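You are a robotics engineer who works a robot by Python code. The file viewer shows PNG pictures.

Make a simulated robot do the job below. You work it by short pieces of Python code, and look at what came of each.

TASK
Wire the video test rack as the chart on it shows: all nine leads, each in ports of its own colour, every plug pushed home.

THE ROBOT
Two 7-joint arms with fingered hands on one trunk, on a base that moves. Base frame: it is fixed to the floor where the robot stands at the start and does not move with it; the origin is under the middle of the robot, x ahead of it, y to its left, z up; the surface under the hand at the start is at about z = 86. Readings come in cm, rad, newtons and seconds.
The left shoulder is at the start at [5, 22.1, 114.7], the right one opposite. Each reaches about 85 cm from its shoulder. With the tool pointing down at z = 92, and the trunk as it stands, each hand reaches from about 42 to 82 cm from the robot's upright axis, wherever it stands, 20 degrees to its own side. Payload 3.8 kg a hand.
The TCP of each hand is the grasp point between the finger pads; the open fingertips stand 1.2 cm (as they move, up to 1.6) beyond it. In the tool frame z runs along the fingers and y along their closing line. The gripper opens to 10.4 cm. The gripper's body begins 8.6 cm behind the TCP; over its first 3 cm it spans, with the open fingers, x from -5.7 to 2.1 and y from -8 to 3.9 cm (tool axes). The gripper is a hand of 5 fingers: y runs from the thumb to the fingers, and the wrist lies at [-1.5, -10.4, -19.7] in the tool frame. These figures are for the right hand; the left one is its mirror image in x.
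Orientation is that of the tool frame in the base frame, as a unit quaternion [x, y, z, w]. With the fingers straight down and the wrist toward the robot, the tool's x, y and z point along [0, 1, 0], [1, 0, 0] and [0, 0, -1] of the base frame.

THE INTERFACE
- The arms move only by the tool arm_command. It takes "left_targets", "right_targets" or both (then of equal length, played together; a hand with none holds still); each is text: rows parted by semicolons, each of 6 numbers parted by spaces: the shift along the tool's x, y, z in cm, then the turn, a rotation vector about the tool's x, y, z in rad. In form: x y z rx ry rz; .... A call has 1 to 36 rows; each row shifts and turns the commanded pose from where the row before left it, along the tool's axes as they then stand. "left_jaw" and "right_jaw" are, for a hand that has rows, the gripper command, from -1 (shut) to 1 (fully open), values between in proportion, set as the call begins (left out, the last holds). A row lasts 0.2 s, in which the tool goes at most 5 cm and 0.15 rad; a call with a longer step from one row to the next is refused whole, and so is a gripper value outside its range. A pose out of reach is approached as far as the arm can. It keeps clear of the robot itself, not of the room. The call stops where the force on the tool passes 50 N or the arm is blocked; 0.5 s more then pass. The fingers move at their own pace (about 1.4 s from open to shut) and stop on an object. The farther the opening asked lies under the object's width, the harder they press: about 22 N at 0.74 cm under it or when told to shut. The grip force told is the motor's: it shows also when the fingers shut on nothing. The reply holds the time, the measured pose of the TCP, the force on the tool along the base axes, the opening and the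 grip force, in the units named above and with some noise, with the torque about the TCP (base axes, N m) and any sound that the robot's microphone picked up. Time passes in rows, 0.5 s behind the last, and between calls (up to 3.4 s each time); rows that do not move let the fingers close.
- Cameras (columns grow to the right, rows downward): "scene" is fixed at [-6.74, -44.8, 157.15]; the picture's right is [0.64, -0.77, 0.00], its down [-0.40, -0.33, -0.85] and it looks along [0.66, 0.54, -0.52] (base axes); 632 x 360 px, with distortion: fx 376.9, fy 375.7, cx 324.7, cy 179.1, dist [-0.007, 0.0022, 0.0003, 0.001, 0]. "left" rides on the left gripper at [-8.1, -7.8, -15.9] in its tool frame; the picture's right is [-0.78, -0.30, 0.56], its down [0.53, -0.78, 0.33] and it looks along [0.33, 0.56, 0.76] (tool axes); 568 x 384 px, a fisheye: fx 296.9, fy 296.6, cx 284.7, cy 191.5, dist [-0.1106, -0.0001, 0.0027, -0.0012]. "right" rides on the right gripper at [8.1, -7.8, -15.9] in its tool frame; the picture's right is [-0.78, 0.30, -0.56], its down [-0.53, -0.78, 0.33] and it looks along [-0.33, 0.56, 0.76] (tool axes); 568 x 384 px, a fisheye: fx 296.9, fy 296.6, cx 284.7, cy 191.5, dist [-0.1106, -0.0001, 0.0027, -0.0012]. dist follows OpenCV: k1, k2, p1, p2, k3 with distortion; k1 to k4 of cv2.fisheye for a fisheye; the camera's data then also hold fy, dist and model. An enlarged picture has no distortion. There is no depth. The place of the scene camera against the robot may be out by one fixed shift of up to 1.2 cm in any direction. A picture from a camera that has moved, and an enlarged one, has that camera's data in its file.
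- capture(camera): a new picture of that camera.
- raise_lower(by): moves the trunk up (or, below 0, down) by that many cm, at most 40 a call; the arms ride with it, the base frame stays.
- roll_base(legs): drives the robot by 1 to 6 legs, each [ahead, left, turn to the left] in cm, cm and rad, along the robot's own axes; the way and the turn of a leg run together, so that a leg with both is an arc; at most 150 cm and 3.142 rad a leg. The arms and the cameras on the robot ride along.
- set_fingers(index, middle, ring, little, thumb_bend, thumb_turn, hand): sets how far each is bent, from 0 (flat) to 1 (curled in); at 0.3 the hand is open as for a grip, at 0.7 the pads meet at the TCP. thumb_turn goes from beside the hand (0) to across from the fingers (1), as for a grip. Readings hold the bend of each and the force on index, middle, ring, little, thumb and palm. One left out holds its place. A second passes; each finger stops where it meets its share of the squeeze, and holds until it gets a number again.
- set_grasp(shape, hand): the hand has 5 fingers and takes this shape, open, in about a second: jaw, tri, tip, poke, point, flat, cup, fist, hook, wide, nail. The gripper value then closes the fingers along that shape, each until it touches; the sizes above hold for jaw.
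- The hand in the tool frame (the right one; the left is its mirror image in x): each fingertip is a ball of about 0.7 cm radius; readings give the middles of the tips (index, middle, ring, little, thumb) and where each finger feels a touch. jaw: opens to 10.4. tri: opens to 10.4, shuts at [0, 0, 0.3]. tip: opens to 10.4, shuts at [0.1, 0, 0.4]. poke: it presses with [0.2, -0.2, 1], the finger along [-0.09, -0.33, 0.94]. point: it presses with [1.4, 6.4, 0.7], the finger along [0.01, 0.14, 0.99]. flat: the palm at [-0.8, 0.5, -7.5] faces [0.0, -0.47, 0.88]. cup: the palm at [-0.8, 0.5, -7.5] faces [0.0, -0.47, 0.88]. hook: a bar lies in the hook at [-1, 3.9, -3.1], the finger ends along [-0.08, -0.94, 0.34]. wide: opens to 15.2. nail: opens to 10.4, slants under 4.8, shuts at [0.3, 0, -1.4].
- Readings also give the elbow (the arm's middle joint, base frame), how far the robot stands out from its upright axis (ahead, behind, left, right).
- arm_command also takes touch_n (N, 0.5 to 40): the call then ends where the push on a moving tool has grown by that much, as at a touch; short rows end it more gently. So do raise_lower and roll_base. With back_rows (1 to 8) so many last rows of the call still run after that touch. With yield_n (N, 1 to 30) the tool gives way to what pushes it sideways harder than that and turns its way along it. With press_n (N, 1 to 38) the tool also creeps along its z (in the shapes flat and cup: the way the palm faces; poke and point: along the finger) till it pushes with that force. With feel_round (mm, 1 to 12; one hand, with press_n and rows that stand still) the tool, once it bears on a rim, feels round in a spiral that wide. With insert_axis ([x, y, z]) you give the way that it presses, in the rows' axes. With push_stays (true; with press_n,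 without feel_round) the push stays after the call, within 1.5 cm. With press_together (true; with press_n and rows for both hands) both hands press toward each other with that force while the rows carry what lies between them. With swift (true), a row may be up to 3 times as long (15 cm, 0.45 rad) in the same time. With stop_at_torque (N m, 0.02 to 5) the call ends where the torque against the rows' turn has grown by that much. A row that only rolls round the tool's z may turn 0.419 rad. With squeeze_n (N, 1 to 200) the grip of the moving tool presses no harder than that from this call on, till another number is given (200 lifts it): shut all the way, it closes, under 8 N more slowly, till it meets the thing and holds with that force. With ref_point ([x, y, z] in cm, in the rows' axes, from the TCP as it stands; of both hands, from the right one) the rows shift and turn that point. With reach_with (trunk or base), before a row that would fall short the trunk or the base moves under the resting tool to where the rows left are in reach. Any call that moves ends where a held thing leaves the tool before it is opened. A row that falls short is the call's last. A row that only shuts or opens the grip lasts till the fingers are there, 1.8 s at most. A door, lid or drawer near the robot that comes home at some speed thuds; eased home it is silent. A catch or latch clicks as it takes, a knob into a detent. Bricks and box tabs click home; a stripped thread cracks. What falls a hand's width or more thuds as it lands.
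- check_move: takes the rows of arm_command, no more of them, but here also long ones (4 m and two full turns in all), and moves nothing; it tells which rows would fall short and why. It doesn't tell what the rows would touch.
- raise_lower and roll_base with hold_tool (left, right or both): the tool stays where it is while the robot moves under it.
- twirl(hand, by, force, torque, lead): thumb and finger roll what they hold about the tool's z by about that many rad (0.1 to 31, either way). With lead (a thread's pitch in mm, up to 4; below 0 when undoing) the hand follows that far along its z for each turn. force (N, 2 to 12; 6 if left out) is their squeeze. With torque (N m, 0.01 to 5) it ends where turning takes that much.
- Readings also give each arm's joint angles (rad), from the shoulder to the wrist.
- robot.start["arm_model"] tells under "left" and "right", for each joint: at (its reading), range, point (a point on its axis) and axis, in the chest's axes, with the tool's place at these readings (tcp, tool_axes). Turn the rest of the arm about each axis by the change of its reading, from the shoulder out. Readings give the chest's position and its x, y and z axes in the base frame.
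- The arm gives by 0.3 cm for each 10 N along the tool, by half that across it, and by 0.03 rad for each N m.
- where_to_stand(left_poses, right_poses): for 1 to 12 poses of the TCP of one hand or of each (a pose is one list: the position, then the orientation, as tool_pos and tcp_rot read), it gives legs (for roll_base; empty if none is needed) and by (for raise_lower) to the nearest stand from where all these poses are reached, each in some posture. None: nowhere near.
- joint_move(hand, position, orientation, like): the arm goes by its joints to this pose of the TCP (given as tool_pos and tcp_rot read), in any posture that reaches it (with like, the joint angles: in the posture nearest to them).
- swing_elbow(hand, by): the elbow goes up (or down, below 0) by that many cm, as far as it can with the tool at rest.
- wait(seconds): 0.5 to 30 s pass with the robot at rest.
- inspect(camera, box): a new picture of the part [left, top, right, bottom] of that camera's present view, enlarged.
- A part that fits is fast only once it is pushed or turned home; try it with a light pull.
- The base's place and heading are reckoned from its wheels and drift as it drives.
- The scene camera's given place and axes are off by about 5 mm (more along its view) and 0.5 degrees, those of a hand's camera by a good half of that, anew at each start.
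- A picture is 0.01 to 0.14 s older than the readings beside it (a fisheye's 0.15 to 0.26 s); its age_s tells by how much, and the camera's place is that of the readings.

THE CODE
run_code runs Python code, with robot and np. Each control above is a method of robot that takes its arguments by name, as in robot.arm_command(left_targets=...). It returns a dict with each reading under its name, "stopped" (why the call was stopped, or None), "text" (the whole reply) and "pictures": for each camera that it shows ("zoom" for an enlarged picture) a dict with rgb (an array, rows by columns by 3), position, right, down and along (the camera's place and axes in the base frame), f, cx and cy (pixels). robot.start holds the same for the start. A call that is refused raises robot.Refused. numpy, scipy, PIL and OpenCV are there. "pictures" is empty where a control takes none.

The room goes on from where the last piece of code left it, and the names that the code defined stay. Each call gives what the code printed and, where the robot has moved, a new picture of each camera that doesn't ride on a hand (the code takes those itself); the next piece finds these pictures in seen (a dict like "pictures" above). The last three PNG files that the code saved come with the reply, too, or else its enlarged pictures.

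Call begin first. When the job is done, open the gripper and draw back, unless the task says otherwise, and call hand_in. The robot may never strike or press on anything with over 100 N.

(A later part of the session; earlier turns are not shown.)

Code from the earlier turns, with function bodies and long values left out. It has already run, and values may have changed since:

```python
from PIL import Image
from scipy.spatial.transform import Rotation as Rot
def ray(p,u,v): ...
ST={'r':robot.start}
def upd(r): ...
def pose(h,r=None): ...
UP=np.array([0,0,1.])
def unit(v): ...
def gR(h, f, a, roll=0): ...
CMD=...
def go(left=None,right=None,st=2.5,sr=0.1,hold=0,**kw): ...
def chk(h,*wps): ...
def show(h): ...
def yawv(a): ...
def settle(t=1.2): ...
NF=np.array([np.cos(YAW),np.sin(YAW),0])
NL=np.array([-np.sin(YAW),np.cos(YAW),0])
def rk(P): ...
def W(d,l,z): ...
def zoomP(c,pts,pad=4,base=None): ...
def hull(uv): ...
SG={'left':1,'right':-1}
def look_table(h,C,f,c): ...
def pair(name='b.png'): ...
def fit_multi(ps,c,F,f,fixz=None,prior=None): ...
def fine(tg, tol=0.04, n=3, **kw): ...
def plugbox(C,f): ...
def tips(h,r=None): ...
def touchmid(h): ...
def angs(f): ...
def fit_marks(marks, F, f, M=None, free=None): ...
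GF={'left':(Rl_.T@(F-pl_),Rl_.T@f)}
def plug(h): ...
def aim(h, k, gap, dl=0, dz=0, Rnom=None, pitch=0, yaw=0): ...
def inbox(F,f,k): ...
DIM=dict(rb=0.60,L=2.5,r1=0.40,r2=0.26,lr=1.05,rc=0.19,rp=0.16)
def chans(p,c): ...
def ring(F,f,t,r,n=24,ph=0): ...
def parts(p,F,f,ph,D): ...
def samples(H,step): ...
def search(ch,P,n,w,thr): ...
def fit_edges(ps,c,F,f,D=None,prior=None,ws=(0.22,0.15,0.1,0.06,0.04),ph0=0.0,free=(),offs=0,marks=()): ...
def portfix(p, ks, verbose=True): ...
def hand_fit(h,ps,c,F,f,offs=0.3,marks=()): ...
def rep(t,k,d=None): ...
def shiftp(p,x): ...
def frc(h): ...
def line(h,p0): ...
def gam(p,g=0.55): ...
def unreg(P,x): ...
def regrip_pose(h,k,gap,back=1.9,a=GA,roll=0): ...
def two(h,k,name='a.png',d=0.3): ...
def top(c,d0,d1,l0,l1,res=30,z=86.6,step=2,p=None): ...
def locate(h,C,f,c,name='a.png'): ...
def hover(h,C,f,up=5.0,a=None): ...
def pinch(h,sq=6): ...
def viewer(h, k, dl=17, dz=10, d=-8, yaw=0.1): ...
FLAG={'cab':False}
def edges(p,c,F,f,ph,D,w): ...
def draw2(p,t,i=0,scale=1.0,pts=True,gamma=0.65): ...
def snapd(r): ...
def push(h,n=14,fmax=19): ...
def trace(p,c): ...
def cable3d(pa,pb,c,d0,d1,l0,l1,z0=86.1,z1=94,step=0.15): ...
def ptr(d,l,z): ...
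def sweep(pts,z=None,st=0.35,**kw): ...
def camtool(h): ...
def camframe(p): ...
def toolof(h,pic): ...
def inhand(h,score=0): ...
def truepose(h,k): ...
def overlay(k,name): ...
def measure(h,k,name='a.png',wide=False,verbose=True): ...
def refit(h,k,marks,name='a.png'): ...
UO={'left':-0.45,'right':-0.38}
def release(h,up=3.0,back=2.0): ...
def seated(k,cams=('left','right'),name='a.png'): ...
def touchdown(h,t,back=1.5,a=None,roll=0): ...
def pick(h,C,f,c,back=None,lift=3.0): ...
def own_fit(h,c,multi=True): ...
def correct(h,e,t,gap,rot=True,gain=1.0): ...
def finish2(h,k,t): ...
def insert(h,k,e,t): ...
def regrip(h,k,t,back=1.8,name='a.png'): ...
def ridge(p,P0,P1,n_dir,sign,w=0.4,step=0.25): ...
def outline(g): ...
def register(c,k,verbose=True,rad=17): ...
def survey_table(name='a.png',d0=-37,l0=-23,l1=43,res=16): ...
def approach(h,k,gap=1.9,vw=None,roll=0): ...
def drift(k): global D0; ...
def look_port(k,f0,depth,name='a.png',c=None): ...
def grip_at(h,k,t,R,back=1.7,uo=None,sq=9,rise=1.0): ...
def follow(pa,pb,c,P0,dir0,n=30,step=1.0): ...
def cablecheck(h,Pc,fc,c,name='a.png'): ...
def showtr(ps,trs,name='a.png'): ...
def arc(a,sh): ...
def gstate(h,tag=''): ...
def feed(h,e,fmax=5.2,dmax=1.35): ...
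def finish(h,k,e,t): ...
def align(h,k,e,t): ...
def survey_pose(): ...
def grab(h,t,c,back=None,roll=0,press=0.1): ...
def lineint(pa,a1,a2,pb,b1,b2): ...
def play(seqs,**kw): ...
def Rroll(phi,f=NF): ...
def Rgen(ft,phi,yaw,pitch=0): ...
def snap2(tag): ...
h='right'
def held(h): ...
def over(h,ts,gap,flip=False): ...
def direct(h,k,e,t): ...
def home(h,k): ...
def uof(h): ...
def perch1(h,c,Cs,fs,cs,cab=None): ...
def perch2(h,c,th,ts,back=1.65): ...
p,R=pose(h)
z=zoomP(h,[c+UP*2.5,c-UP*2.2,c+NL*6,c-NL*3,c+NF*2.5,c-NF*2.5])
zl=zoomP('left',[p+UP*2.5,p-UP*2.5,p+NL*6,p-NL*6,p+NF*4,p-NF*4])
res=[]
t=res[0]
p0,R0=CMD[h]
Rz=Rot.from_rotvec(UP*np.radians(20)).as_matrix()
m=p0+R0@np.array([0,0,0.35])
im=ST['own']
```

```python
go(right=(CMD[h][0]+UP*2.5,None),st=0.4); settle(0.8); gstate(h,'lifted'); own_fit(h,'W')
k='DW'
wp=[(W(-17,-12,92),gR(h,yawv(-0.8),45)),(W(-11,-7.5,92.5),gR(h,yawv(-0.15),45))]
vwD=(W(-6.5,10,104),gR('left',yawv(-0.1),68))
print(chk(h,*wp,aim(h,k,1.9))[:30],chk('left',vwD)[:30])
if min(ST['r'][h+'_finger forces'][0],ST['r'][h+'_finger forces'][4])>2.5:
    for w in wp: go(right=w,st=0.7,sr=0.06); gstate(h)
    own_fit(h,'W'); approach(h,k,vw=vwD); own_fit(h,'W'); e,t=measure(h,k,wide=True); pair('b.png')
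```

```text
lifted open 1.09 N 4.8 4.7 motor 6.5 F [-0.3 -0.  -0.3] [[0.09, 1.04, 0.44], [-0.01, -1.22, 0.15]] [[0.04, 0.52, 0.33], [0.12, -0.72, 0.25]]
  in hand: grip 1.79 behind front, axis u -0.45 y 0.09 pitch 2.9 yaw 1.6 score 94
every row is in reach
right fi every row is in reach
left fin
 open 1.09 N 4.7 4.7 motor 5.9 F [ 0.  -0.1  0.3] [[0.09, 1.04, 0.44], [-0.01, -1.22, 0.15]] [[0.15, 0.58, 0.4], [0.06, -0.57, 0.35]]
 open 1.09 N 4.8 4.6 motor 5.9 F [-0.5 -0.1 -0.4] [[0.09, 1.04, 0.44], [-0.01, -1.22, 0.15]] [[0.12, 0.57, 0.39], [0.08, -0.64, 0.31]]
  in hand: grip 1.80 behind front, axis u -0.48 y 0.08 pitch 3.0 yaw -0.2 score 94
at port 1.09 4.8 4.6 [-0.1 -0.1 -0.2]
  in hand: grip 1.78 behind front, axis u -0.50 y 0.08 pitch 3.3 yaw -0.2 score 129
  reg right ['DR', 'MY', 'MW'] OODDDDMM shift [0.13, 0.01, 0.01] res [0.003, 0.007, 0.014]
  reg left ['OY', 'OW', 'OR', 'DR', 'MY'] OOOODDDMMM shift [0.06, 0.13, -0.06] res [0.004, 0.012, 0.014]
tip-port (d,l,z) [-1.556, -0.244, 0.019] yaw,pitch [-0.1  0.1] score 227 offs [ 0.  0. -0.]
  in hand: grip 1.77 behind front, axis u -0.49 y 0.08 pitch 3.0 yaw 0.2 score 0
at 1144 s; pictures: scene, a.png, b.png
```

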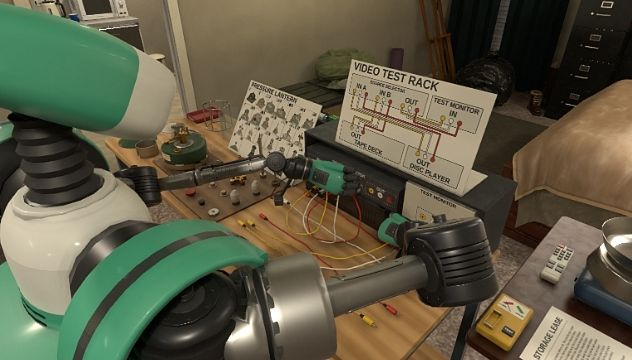

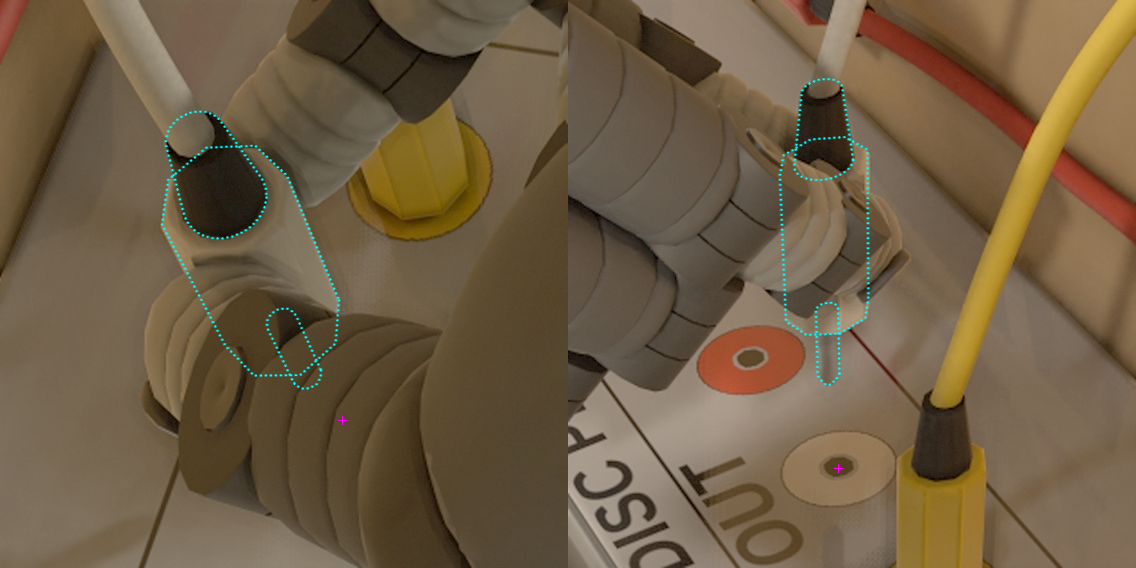

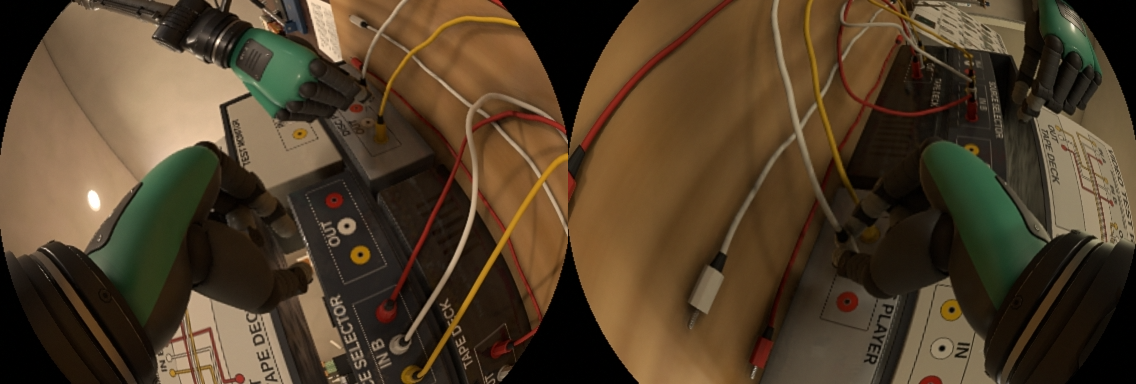

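```python
print(UO); go(right=(None,None),right_jaw=-1,squeeze_n=8,hold=2); print(insert(h,k,e,t))
```

```text
{'left': -0.45, 'right': -0.38}
tip-port (d,l,z) [-0.662, 0.322, -0.002] yaw,pitch [ 4.  -0.6] score 238 offs [-0.    0.   -0.01]
  in hand: grip 1.76 behind front, axis u -0.52 y 0.03 pitch 2.3 yaw 4.2 score 0
tip-port (d,l,z) [-0.394, 0.119, 0.019] yaw,pitch [-0.9  0.3] score 245 offs [-0.    0.   -0.01]
  in hand: grip 1.79 behind front, axis u -0.53 y 0.09 pitch 2.6 yaw 3.2 score 0
  cmd depth -0.09 F [0.4 0.5 0. ] (6.7, 6.5) 0.92 
  cmd depth 0.08 F [-0.2 -0.2 -0.6] (6.4, 6.7) 0.91 
  cmd depth 0.38 F [-2.1  0.3 -0.2] (6.9, 6.6) 0.91 
  cmd depth 0.55 F [-3.5  0.8  0.2] (7.4, 6.7) 0.91 
  cmd depth 0.72 F [-3.9  0.8  0.3] (7.1, 6.9) 0.91 
  cmd depth 0.89 F [-3.5  0.8  0.1] (7.4, 6.5) 1.09 
  cmd depth 1.06 F [-5.1  0.1  0.4] (7.2, 7.4) 1.09 
  cmd depth 1.23 F [-7.  -0.   0.2] (7.3, 7.6) 1.1 
tip-port (d,l,z) [0.745, 0.034, 0.013] yaw,pitch [-2.2 -0.2] score 254 offs [-0.    0.   -0.01]
  in hand: grip 1.63 behind front, axis u -0.52 y 0.08 pitch 2.2 yaw 1.7 score 0
tip-port (d,l,z) [0.737, 0.014, 0.019] yaw,pitch [-1.6  1.8] score 265 offs [ 0.  0. -0.]
  in hand: grip 1.70 behind front, axis u -0.45 y 0.05 pitch 4.1 yaw 2.5 score 0
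  shift [-0.11 -0.03 -0.07]
  grip 15.8 16.0 0.62 [ 1.  -0.6  0.4]
  moved [-0.01  0.07  0.1 ] F [-5.2 -0.2 -0.5] 16.7 17.6 0.69 
  moved [ 0.05  0.24 -0.03] F [-9.2 -1.1  0.6] 16.3 18.2 0.63 
  moved [ 0.08  0.25 -0.01] F [-10.3  -1.    1. ] 15.5 17.9 0.57 
  moved [0.09 0.13 0.11] F [-12.4  -0.6   1.9] 16.2 18.2 0.57 
  moved [0.39 0.12 0.05] F [-12.   -0.7   0.7] 16.7 17.4 0.57 
  moved [0.75 0.02 0.14] F [-10.7  -0.   -0.6] 17.1 17.7 0.58 SNAP
  moved [0.76 0.01 0.13] F [-10.5  -0.6   0.6] 17.4 18.0 0.58 
  moved [0.79 0.06 0.11] F [-14.7  -0.2   0.9] 17.6 18.8 0.63 
  last [-16.7  -0.6   1. ]
released [-5.7  0.1 -1.4] [-0.9 -0.8  0.8] 1.75
DW SEAT gap (d,l,z) [-0.0, 0.01, 0.01] [-0.4  0.3] 361
True
at 1181 s; pictures: scene, a.png
```

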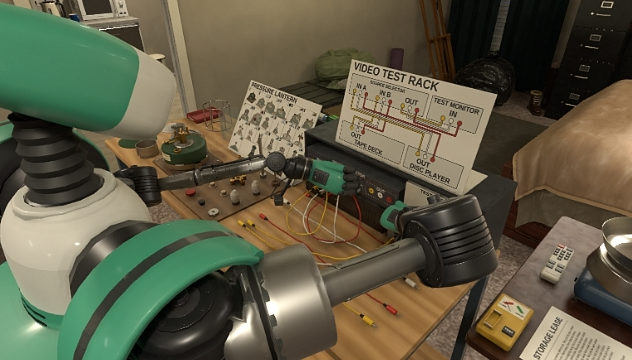

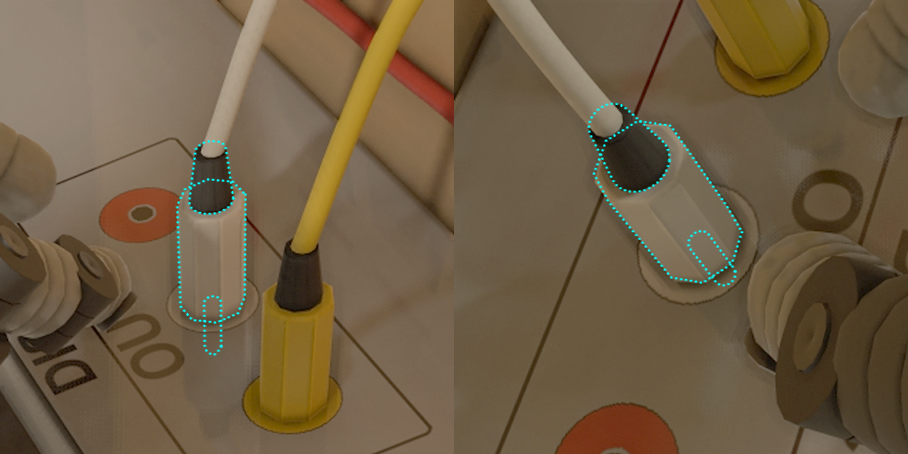

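```python
go(right=(W(-10,-8,98),gR('right',yawv(-0.3),45)),left=(W(-10,16,110),gR('left',yawv(0.1),45)),st=1.5)
C=W(-20.6,-14.6,86.65); f=-NL
print(chk(h,hover(h,C,f),(C+UP*0.4,gR(h,f,45)))[:30])
go(right=(W(-19,-14,96),gR(h,f,45)),st=1.5); go(right=hover(h,C,f),right_jaw=-0.62,squeeze_n=200,st=1.5); settle(); gstate(h)
t=locate(h,C,f,'R'); im0=ST['loc_'+h]
if t['score']>80 and np.linalg.norm(t['C'][:2]-C[:2])<1.2:
    grab(h,t,'R'); Image.fromarray(np.hstack([im0,ST['own']])).save('b.png')
    th,ts=perch1(h,'R',W(-27,-13,86.8),-NL,'Y')
else: Image.fromarray(im0).save('a.png')
```

```text
every row is in reach
right fi
 open 2.13 N 0.0 0.0 motor 0.1 F [-0.   0.1  0. ] [[0.02, 1.68, 0.4], [0.0, -1.86, 0.31]] [None, None]
right plug at [-20.63 -14.71  86.8 ] yaw -89.5 score 175
STOPPED: stopped in row 10 (right hand): the force on the tool changed by as much as was asked; the commanded 
right down: z 87.04 off [ 0.08 -0.13] [-0.2 -0.2 -0.4]
pressed open 2.03 N 4.0 0.9 motor 7.5 F [ 0.5 -0.2  2.8] [[0.02, 1.36, 0.29], [-0.04, -1.18, 0.02]] [[0.24, 1.19, 0.95], [0.02, -0.67, 0.28]]
right pinch open 1.56 ff 6.8 4.1 F [ 0.6 -0.   3.4] z 87.1 [[0.12, 1.21, 0.25], [0.0, -1.03, 0.2]] [[0.27, 0.98, 0.71], [0.1, -0.49, 0.34]]
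lifted open 1.36 N 1.6 1.7 motor 3.4 F [0.  0.1 0.1] [[0.07, 1.11, 0.35], [0.03, -1.28, 0.18]] [[0.12, 0.67, 0.4], [0.13, -0.65, 0.31]]
  in hand: grip 1.55 behind front, axis u -0.51 y 0.09 pitch 2.5 yaw 1.2 score 127
 open 1.36 N 1.6 1.6 motor 3.2 F [-0.1 -0.3  0.2] [[0.07, 1.11, 0.35], [0.03, -1.28, 0.18]] [[0.09, 0.62, 0.39], [0.09, -0.52, 0.37]]
  in hand: grip 1.63 behind front, axis u -0.55 y 0.08 pitch 3.4 yaw -0.3 score 99
right plug at [-26.81 -12.76  86.8 ] yaw -89.4 score 140
rel [ 0.02 -0.11  2.75]
at 1206 s; pictures: scene, b.png, a.png
```

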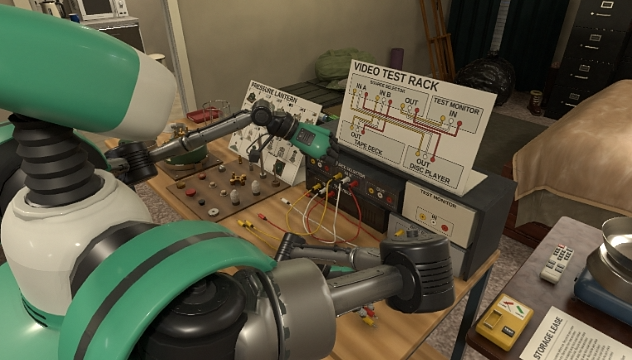

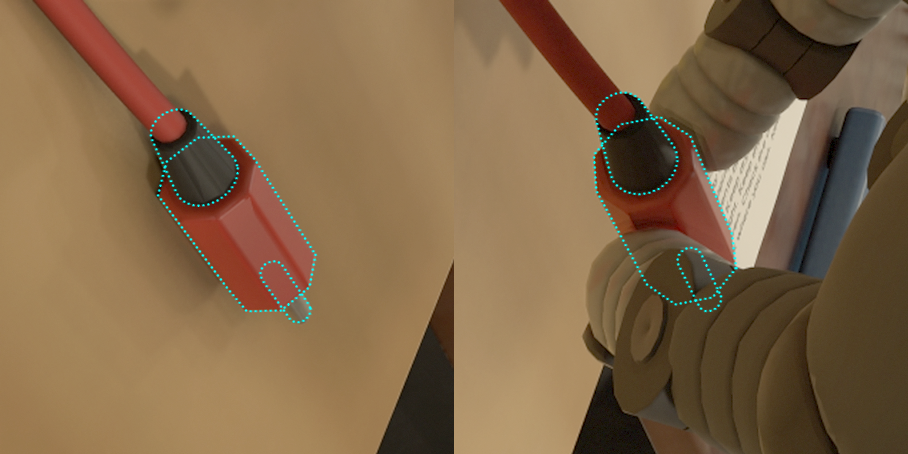

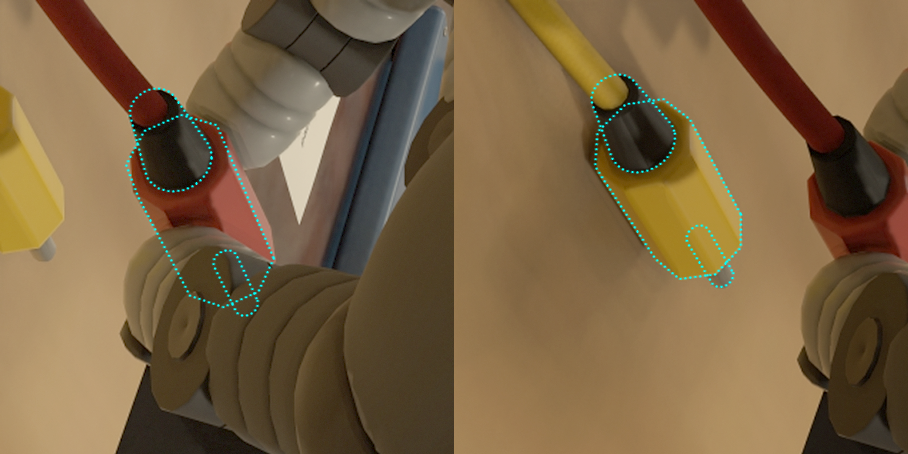

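```python
print(perch2(h,'R',th,ts))
```

```text
rest z 88.05 open 1.16 N 5.1 5.0 motor 3.5 F [ 0.2 -0.3  1.7] [[0.08, 1.18, 0.29], [-0.05, -1.11, 0.2]] [[0.12, 0.66, 0.42], [-0.05, -0.6, 0.26]]
open -0.74 open 1.41 N 0.6 0.6 motor 0.0 F [ 0.2  0.2 -0.3] [[0.13, 1.37, 0.43], [0.11, -1.25, 0.16]] [[0.04, 0.7, 0.41], [0.01, -0.46, 0.45]]
open -0.70 open 1.27 N 0.0 0.0 motor 0.2 F [-0.  0.  0.] [[0.06, 1.54, 0.48], [-0.06, -1.69, 0.29]] [None, None]
  in hand: grip 0.86 behind front, axis u -0.68 y 0.10 pitch 4.0 yaw -0.3 score 48
look
False
at 1218 s; pictures: scene, a.png
```

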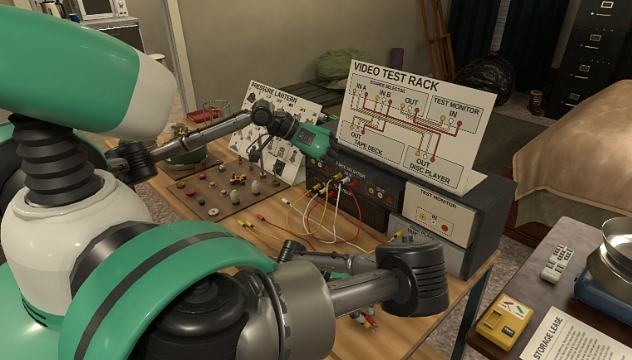

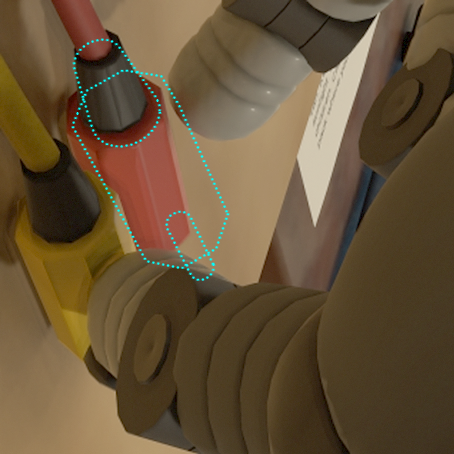

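```python
go(right=(CMD[h][0]+UP*4,None),st=0.6); settle()
ty=locate(h,W(-26.8,-12.8,86.8),-NL,'Y'); i0=ST['loc_'+h]; tr=locate(h,W(-25.4,-12.6,86.8),unit(-NL-NF*0.2),'R'); i1=ST['loc_'+h]
Image.fromarray(np.hstack([i0,i1])).save('a.png')
Image.fromarray(top(h,-32,-18,-18,-2,res=36)).save('b.png')
```

```text
right plug at [-26.77 -13.01  86.8 ] yaw -92.8 score 37
right plug at [-26.5  -13.07  86.8 ] yaw -97.6 score 154
at 1221 s; pictures: scene, a.png, b.png
```

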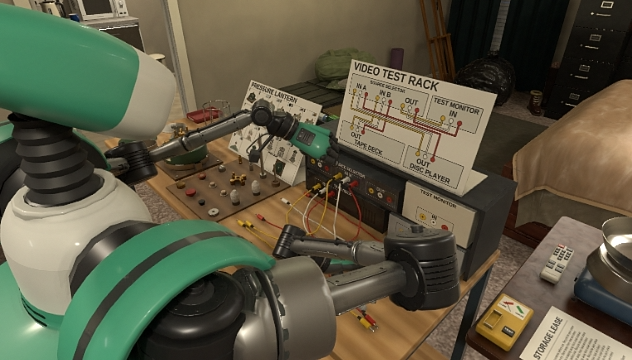

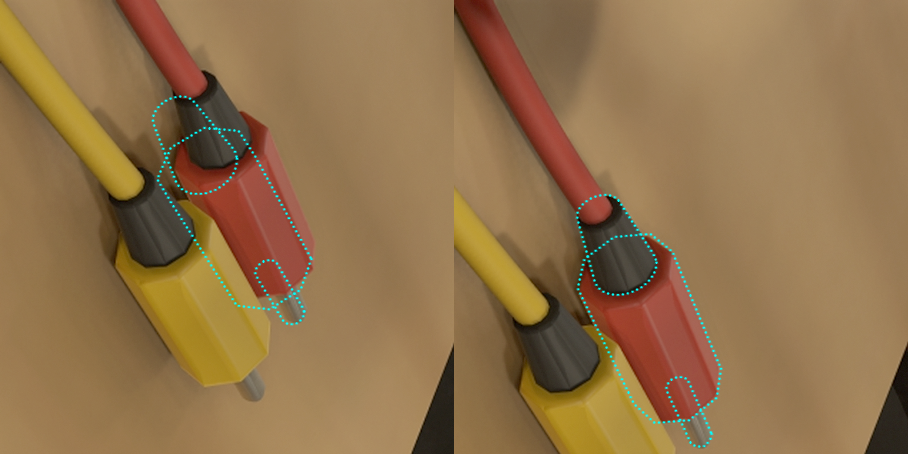

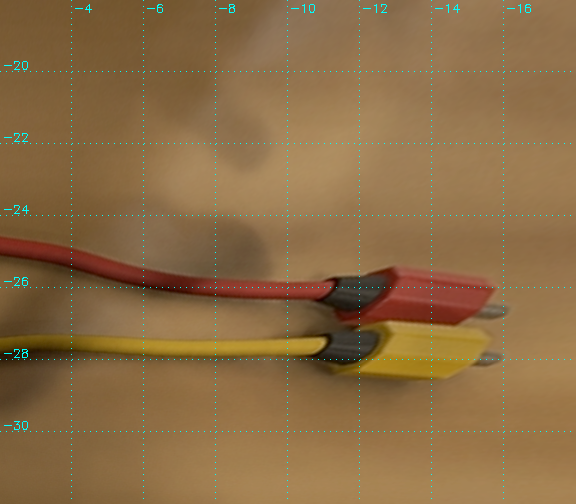

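```python
Rr_=gR(h,-NL,45); go(right=(None,Rr_),right_jaw=-0.5,hold=4); tp=np.array(ST['r']['right_fingertips']); print(tp[::4])
def tipat(h,i,P,R): return (P-R@np.array(ST['r'][h+'_fingertips'][i]),R)
P=W(-26.9,-9.7,86.85); tg=tipat(h,4,P,Rr_)
go(right=(tg[0]+UP*1.6,Rr_),st=0.7,hold=3); e=tg[0]-pose(h)[0]; e[2]=0; print('err',e@NF,e@NL)
if np.linalg.norm(e)>0.2: go(right=(CMD[h][0]+e*0.7,None),st=0.2,hold=2)
r=go(right=(CMD[h][0]-UP*1.55,None),st=0.15,touch_n=1.5); gstate(h); print(pose(h)[0][2])
settle(0.6); Image.fromarray(gam(zoomP(h,[P+NF*3,P-NF*3,P+NL*3,P-NL*6,P+UP*2]),0.6)).save('a.png')
```

```text
[[-0.05  1.91  0.36]
 [ 0.04 -2.2   0.34]]
err -0.1506559606782216 -0.07300868659249009
 open 2.48 N 0.0 0.0 motor 0.0 F [0.3 0.2 0.2] [[-0.05, 1.91, 0.36], [0.04, -2.2, 0.34]] [None, None]
87.23
at 1228 s; pictures: scene, a.png
```

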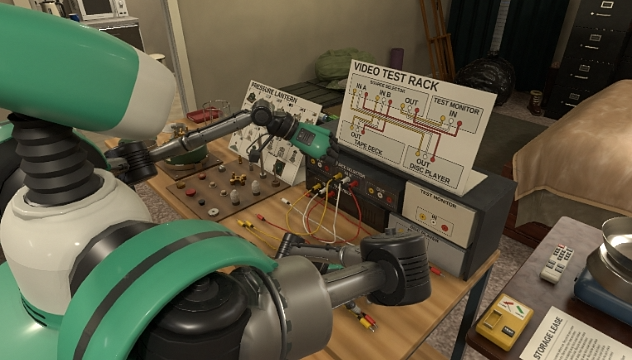

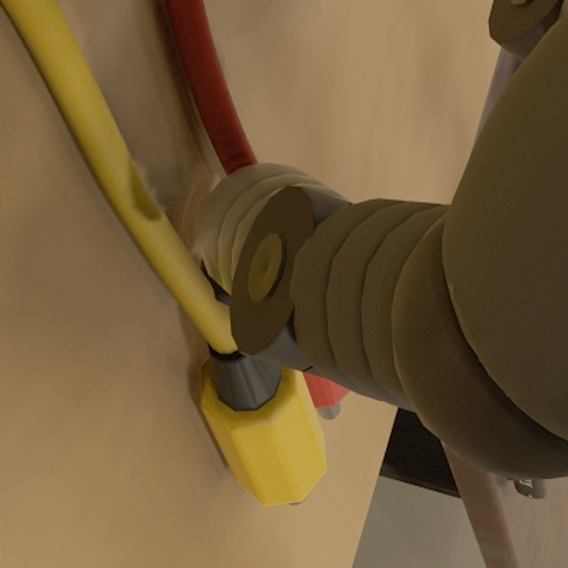

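```python
go(right=(CMD[h][0]+NF*1.2-NL*0.3-UP*0.04,None),st=0.2,touch_n=3)
r=go(right=(CMD[h][0]+NF*3.0-NL*1.0,None),st=0.3,touch_n=3); gstate(h)
go(right=(CMD[h][0]-NF*0.5+UP*0.3,None),st=0.3); go(right=(CMD[h][0]+UP*4,None),st=0.7); go(right=hover(h,W(-23,-13,86.6),-NL),right_jaw=-0.62,st=1); settle()
Image.fromarray(top(h,-32,-16,-18,-2,res=32)).save('b.png')
tr=locate(h,W(-22.8,-13,86.8),-NL,'R'); Image.fromarray(ST['loc_'+h]).save('a.png')
```

```text
open 2.48 N 0.0 0.0 motor 0.0 F [0.4 0.1 0.1] [[-0.05, 1.91, 0.36], [0.04, -2.2, 0.34]] [None, None]
right plug at [-22.77 -14.14  86.8 ] yaw -106.3 score 175
at 1237 s; pictures: scene, b.png, a.png
```

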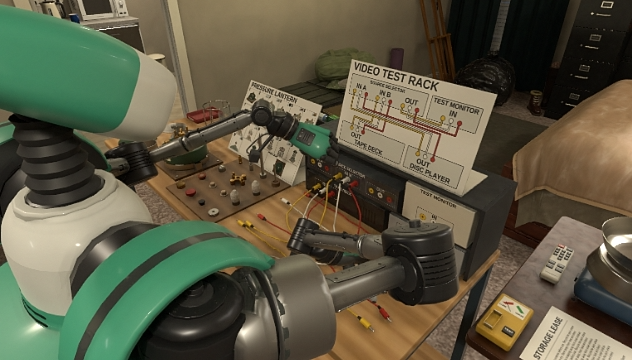

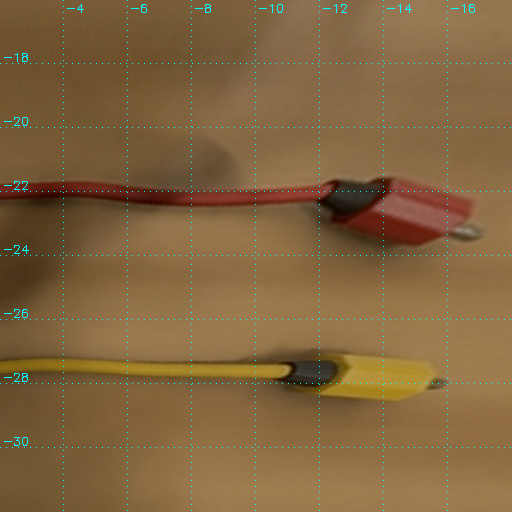

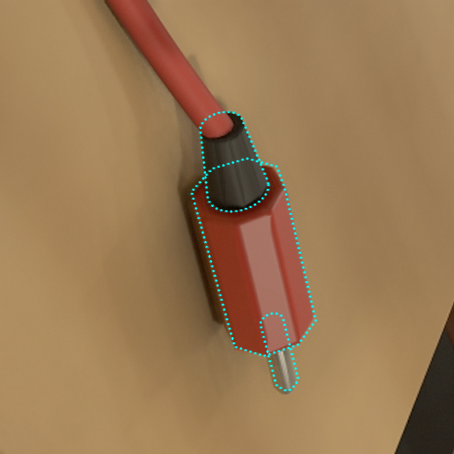

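```python
def perch2(h,c,th,ts,back=1.65):
    p,R=CMD[h]; d=ts['C']-th['C']; fs=unit(np.r_[ts['f'][:2],0])*np.sign(ts['f']@th['f'])
    lat=d-fs*(d@fs); lat[2]=0; ax=fs*(d@fs)*(abs(d@fs)>0.3)
    go(**{h:(p+lat+ax+UP*(d[2]+1.16+0.35),R)},st=0.2,hold=1)
    for i in range(10):
        r=go(**{h:(CMD[h][0]-UP*0.11,None)},st=0.08,hold=2); F=frc(h)
        if F[2]>1.0: break
    gstate(h,'rest z %.2f'%CMD[h][0][2])
    if F[2]<=1.0: print('no touch'); return False
    u,s=uof(h); op=ST['r'][h+'_opening']
    go(**{h:(None,None),h+'_jaw':-1},squeeze_n=2,hold=3); gstate(h,'eased')
    dz=max(0,-0.25-u-F[2]*0.02)
    for i in range(3):
        go(**{h:(CMD[h][0]-UP*dz/3,None)},st=0.06,hold=1); gstate(h,' down')
    settle(0.6)
    GF[h]=(GF[h][0]+np.array([SG[h]*0.707,0,-0.707])*(-0.27-u),GF[h][1]); t=own_fit(h,c); im=ST['own']; u,s=uof(h)
    if t['score']<60 or abs(u+0.25)>0.3: Image.fromarray(im).save('a.png'); print('look'); return False
    go(**{h:(CMD[h][0]+UP*max(0,frc(h)[2])*0.03,None)},st=0.06,hold=1)
    pinch(h,6); go(**{h:(CMD[h][0]+UP*2.5,None)},st=0.4); settle(0.8); gstate(h,'lifted'); own_fit(h,c)
    Image.fromarray(np.hstack([im,ST['own']])).save('a.png'); return True
print(chk(h,hover(h,tr['C'],unit(np.r_[tr['f'][:2],0])),(tr['C']+UP*0.3,gR(h,unit(np.r_[tr['f'][:2],0]),45)))[:30])
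go(right=hover(h,tr['C'],unit(np.r_[tr['f'][:2],0])),st=0.7,sr=0.06); settle(); t=locate(h,tr['C'],tr['f'],'R')
grab(h,t,'R')
th,ts=perch1(h,'R',W(-27.7,-12.8,86.8),-NL,'Y')
if ts['score']>80 and th['score']>70: print(perch2(h,'R',th,ts))
```

```text
every row is in reach
right fi
right plug at [-22.62 -14.11  86.8 ] yaw -107.1 score 177
STOPPED: stopped in row 12 (right hand): the force on the tool changed by as much as was asked; the commanded 
right down: z 87.07 off [0.06 0.2 ] [ 0.1 -0.3  2.8]
pressed open 1.96 N 2.2 2.8 motor 0.1 F [-0.4  0.8  5.6] [[0.02, 1.75, 0.39], [-0.07, -1.77, 0.3]] [[0.27, 1.81, 1.21], [0.32, -2.17, 1.18]]
right pinch open 0.39 ff 12.6 6.3 F [1.5 0.6 6.5] z 87.11 [[0.0, 1.29, 0.48], [0.01, -1.0, 0.28]] [[0.21, 1.13, 0.97], [0.09, -0.36, 0.39]]
lifted open 0.52 N 4.3 4.2 motor 2.9 F [ 0.1  0.  -0.1] [[0.16, 1.23, 0.51], [-0.08, -1.11, 0.29]] [[0.1, 0.75, 0.44], [0.05, -0.52, 0.38]]
  in hand: grip 1.72 behind front, axis u -0.52 y 0.16 pitch 0.5 yaw -0.3 score 124
 open 0.52 N 4.2 4.1 motor 3.0 F [ 0.2  0.4 -0.1] [[0.16, 1.23, 0.51], [-0.08, -1.11, 0.29]] [[0.15, 0.68, 0.43], [0.09, -0.49, 0.43]]
  in hand: grip 1.72 behind front, axis u -0.52 y 0.16 pitch 0.6 yaw -0.9 score 110
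right plug at [-27.81 -13.2   86.8 ] yaw -95.6 score 133
rel [0.06 0.31 2.84]
rest z 88.41 open 0.49 N 7.9 8.2 motor 6.5 F [-0.5  0.1  2.4] [[0.16, 1.23, 0.51], [-0.08, -1.0, 0.28]] [[0.07, 0.67, 0.44], [0.1, -0.54, 0.37]]
eased open 0.31 N 3.4 4.1 motor 2.2 F [-0.3 -0.2  2.6] [[0.16, 1.23, 0.51], [-0.06, -0.98, 0.25]] [[0.09, 0.66, 0.49], [0.1, -0.53, 0.46]]
 down open 0.33 N 3.4 4.2 motor 1.8 F [-1.  -1.2  4.9] [[0.16, 1.23, 0.51], [-0.06, -0.98, 0.25]] [[0.12, 0.65, 0.47], [0.03, -0.48, 0.35]]
 down open 0.33 N 3.7 3.9 motor 2.0 F [0.1 0.6 4.6] [[0.16, 1.23, 0.51], [-0.07, -1.05, 0.31]] [[-0.01, 0.7, 0.48], [0.0, -0.48, 0.37]]
 down open 0.33 N 3.6 3.9 motor 2.4 F [0.2 0.5 4.5] [[0.16, 1.23, 0.51], [-0.07, -1.05, 0.31]] [[0.05, 0.68, 0.47], [-0.06, -0.54, 0.42]]
  in hand: grip 1.76 behind front, axis u -0.30 y 0.18 pitch 1.1 yaw -0.3 score 97
right pinch open 0.44 ff 7.3 7.4 F [ 0.1 -0.2  3.5] z 88.12 [[0.16, 1.23, 0.51], [0.0, -1.14, 0.31]] [[0.1, 0.7, 0.55], [0.01, -0.51, 0.43]]
lifted open 0.57 N 4.4 4.3 motor 3.2 F [ 0.   0.2 -0.3] [[0.16, 1.23, 0.51], [0.1, -1.06, 0.32]] [[0.01, 0.72, 0.46], [0.1, -0.5, 0.44]]
  in hand: grip 1.63 behind front, axis u -0.39 y 0.17 pitch 0.2 yaw -1.7 score 98
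True
at 1270 s; pictures: scene, a.png
```

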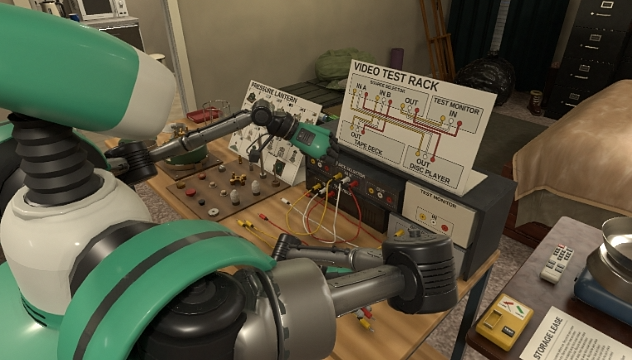

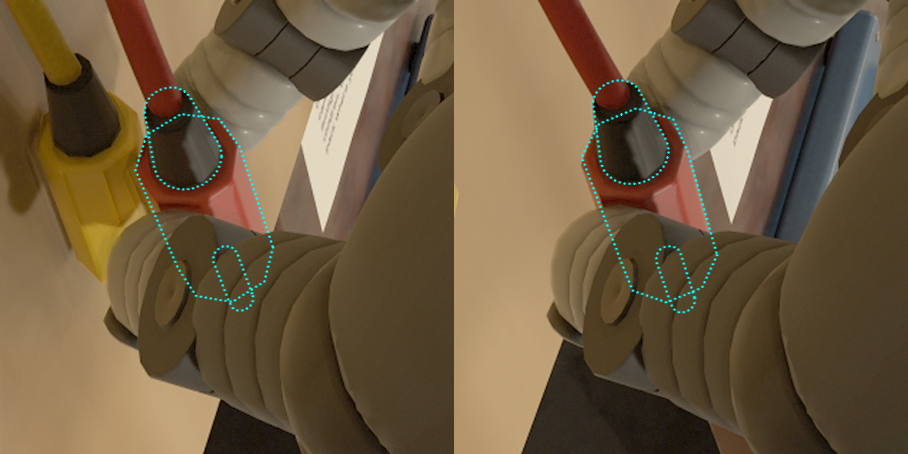

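```python
k='DR'
wp=[(W(-19,-14,91),gR(h,yawv(-0.9),45)),(W(-11,-10,92),gR(h,yawv(-0.15),45))]
vwD=(W(-6.5,7,104),gR('left',yawv(-0.1),68))
print(chk(h,*wp,aim(h,k,1.9))[:30],chk('left',vwD)[:30])
for w in wp: go(right=w,st=0.7,sr=0.06); gstate(h)
own_fit(h,'R'); approach(h,k,vw=vwD); own_fit(h,'R'); e,t=measure(h,k,wide=True); pair('b.png')
```

```text
every row is in reach
right fi every row is in reach
left fin
 open 0.57 N 4.4 4.2 motor 2.9 F [-0.7  0.  -1.1] [[0.16, 1.23, 0.51], [-0.02, -1.06, 0.3]] [[0.09, 0.77, 0.55], [-0.01, -0.45, 0.34]]
 open 0.57 N 4.2 4.3 motor 3.1 F [ 0.9 -0.6  0.3] [[0.16, 1.23, 0.51], [0.08, -1.1, 0.28]] [[0.18, 0.7, 0.45], [0.08, -0.47, 0.43]]
  in hand: grip 1.62 behind front, axis u -0.39 y 0.16 pitch -0.8 yaw -1.3 score 115
at port 0.56 4.5 4.4 [0.  0.1 0. ]
  in hand: grip 1.65 behind front, axis u -0.38 y 0.17 pitch -0.5 yaw -1.1 score 113
  reg right ['MW', 'MR'] DDMMM shift [0.11, 0.07, -0.11] res [0.004, 0.015, 0.017]
  reg left ['DR', 'MY', 'MW', 'MR'] DDDDMMMM shift [0.19, 0.16, 0.05] res [0.004, 0.009, 0.01]
tip-port (d,l,z) [-1.732, -0.049, -0.271] yaw,pitch [0.5 0.2] score 224 offs [-0.    0.   -0.01]
  in hand: grip 1.77 behind front, axis u -0.43 y 0.25 pitch -0.9 yaw -0.4 score 0
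at 1280 s; pictures: scene, a.png, b.png
```

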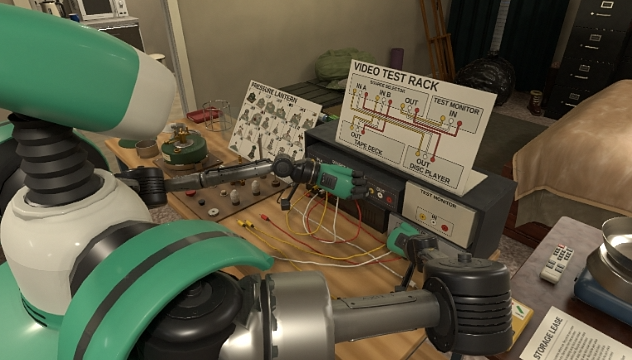

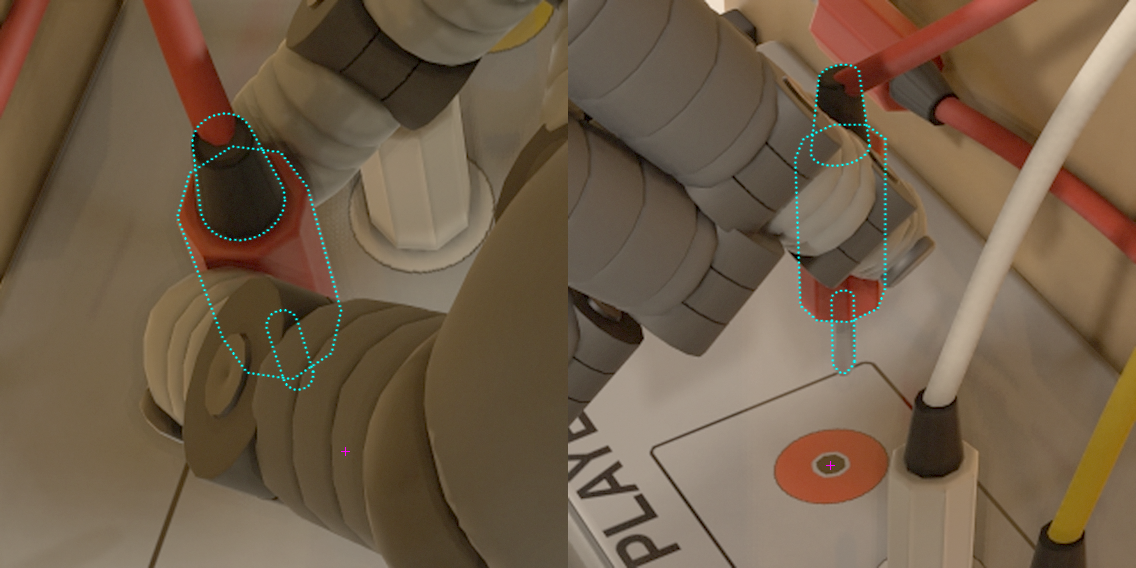

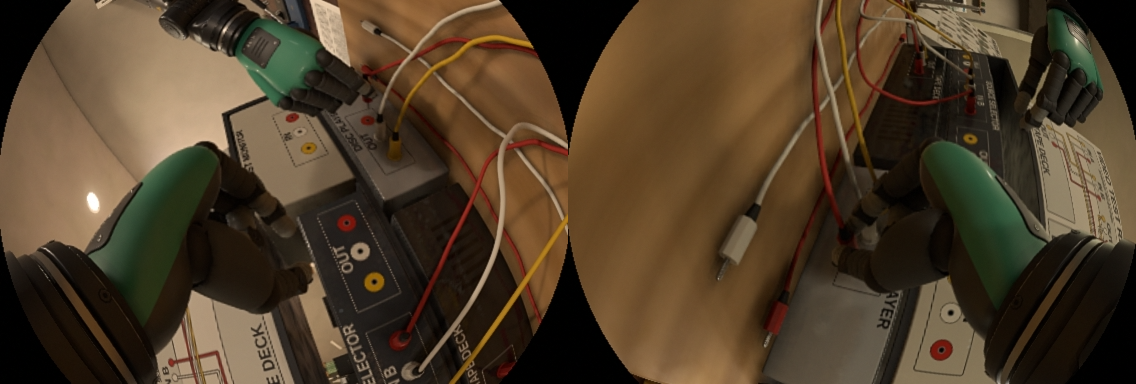

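```python
print(direct(h,k,e,t))
```

```text
tip-port (d,l,z) [-0.635, 0.091, 0.077] yaw,pitch [0.4 0.2] score 224 offs [-0.    0.   -0.01]
  in hand: grip 1.77 behind front, axis u -0.43 y 0.24 pitch -0.9 yaw -0.5 score 0
tip-port (d,l,z) [-0.354, -0.012, 0.104] yaw,pitch [0.4 0.2] score 224 offs [-0.    0.   -0.01]
  in hand: grip 1.76 behind front, axis u -0.43 y 0.24 pitch -0.9 yaw -0.5 score 0
  cmd depth -0.05 F [0.2 0.1 0.2] (4.8, 4.8) 0.5 
  cmd depth 0.12 F [-0.  -0.4 -0.4] (4.7, 4.9) 0.5 
  cmd depth 0.42 F [-1.7 -0.2 -0.2] (6.4, 5.9) 0.36 
  cmd depth 0.59 F [-3.4  0.5 -0.3] (9.8, 9.1) 0.21 
  cmd depth 0.76 F [-2.8  0.8  0.6] (9.9, 9.3) 0.32 
  cmd depth 0.93 F [-4.7 -0.7 -0.3] (9.8, 9.8) 0.47 
  cmd depth 1.10 F [-6.1  0.7 -0.1] (9.5, 9.1) 0.39 
tip-port (d,l,z) [0.767, -0.014, 0.007] yaw,pitch [-0.2 -0.2] score 225 offs [-0.    0.   -0.01]
  in hand: grip 1.70 behind front, axis u -0.43 y 0.27 pitch -1.2 yaw -1.2 score 0
 open 0.45 N 18.8 18.2 motor 16.7 F [-5.8  0.3 -0.1] [[0.1, 1.19, 0.52], [0.04, -0.83, 0.32]] [[0.02, 0.81, 0.51], [0.15, -0.34, 0.28]]
  moved [ 0.16 -0.05  0.25] F [-7.8  1.5 -0. ] 19.6 18.3 0.46 
  moved [ 0.21 -0.07  0.15] F [-9.5  0.8 -0.4] 19.6 18.9 0.46 
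  moved [ 0.28 -0.07  0.15] F [-10.8  -0.3   0.2] 19.1 19.7 0.46 
  moved [ 0.32 -0.05  0.12] F [-12.7  -0.6   0.6] 18.5 19.9 0.4 
  moved [ 0.65 -0.03  0.15] F [-9.7  0.5  0.4] 19.6 19.0 0.4 SNAP
  moved [ 0.68 -0.01  0.14] F [-12.4  -0.4   0.9] 19.9 20.2 0.41 
  moved [0.79 0.04 0.04] F [-15.4  -0.6   1.6] 20.1 21.4 0.44 
released [-4.9  0.4 -1.1] [-0.4  0.2 -0.2] 1.74
DR SEAT gap (d,l,z) [-0.03, 0.01, -0.0] [-0.1 -0.2] 337
True
at 1311 s; pictures: scene, a.png
```

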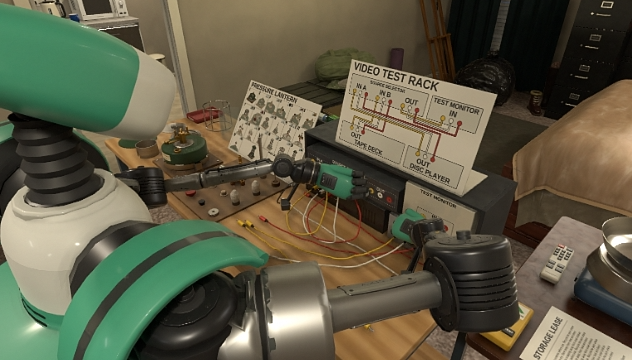

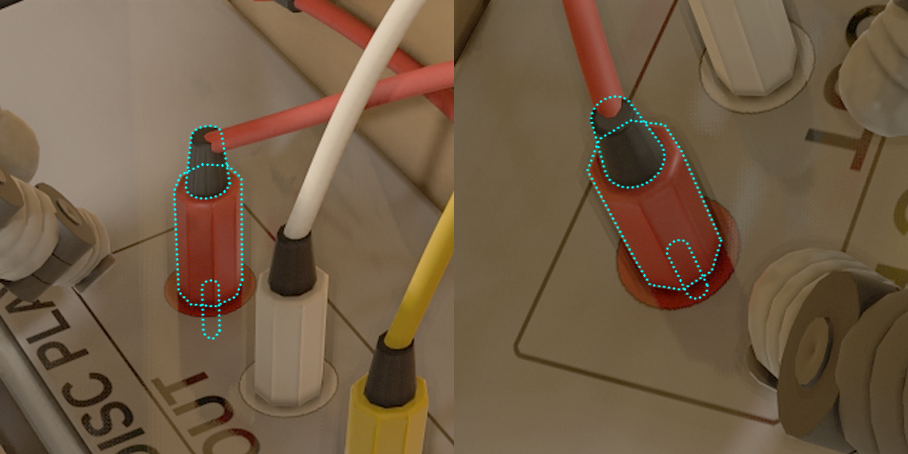

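```python
go(right=(W(-10,-10,100),gR('right',yawv(-0.3),40)),left=(W(-10,14,110),gR('left',yawv(0.1),45)),st=1.5)
survey_pose(); survey_table('a.png'); pair('b.png')
```

```text
at 1316 s; pictures: scene, a.png, b.png
```

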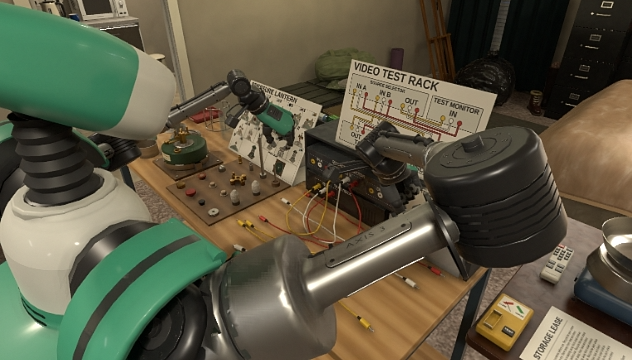

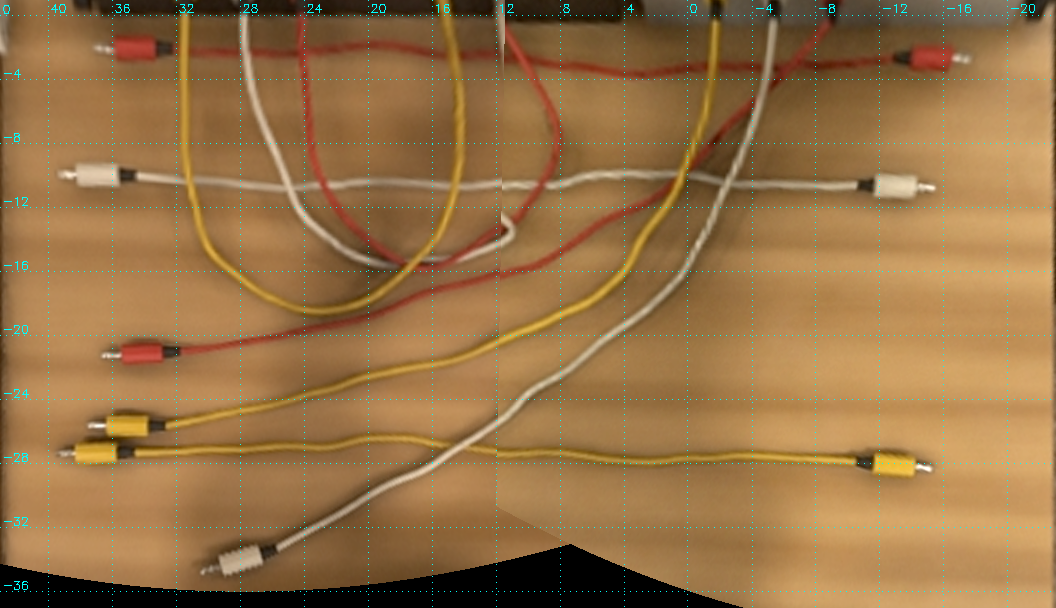

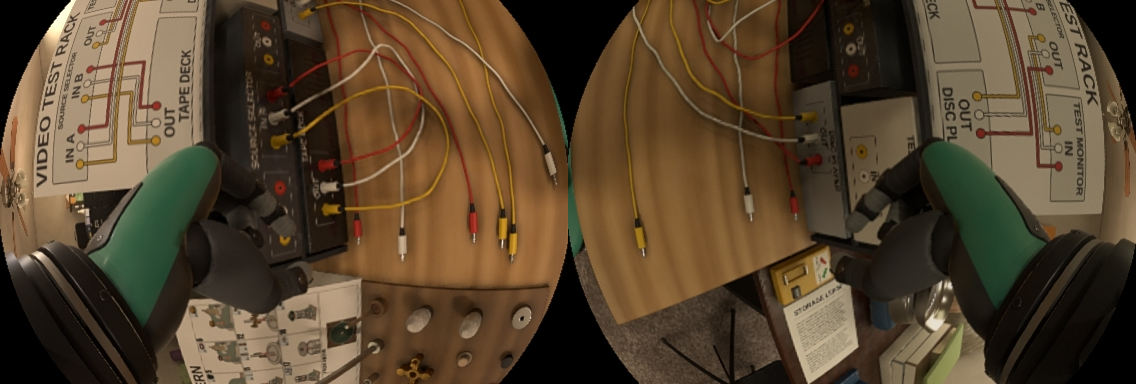

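```python
print(ST['r']['right_elbow'])
r=upd(robot.swing_elbow(hand='right',by=-18)); print(r['right_elbow'],r['stopped'])
h='left'; FLAG['cab']=True; C=W(-21.2,34.2,86.65); f=unit(NL-NF*0.1)
print(chk(h,(W(-24,33,100),gR(h,f,45)),hover(h,C,f),(C+UP*0.4,gR(h,f,45)))[:30])
PARK=(W(-24,-20,106),gR('right',yawv(-0.2),35)); print(chk('right',PARK)[:30])
go(left=(W(-24,33,101),gR(h,f,45)),right=PARK,st=2,sr=0.09)
r=go(left=hover(h,C,f),left_jaw=-0.62,squeeze_n=200,st=1.0,touch_n=3); settle(); show(h); print(ST['r']['left_elbow'])
t=locate(h,C,f,'R'); Image.fromarray(ST['loc_'+h]).save('a.png'); pair('b.png')
```

```text
[22.26, -39.22, 140.33]
[23.33, -41.22, 122.19] None
every row is in reach
left fin
every row is in reach
right fi
left pos [51.94, 28.36, 91.76] err [-0.18 -0.28  0.06] F [0.16, 0.32, -0.02] open 2.07 grip 0.1 ff [0.0, 0.0, 0.1, 0.1, 0.0, 0.1] q [0.717, 0.7, -1.072, 1.721, -0.058, -1.581, 0.606]
[18.03, 38.7, 109.96]
left plug at [-21.17  33.94  86.55] yaw 93.1 score 200
at 1327 s; pictures: scene, a.png, b.png
```

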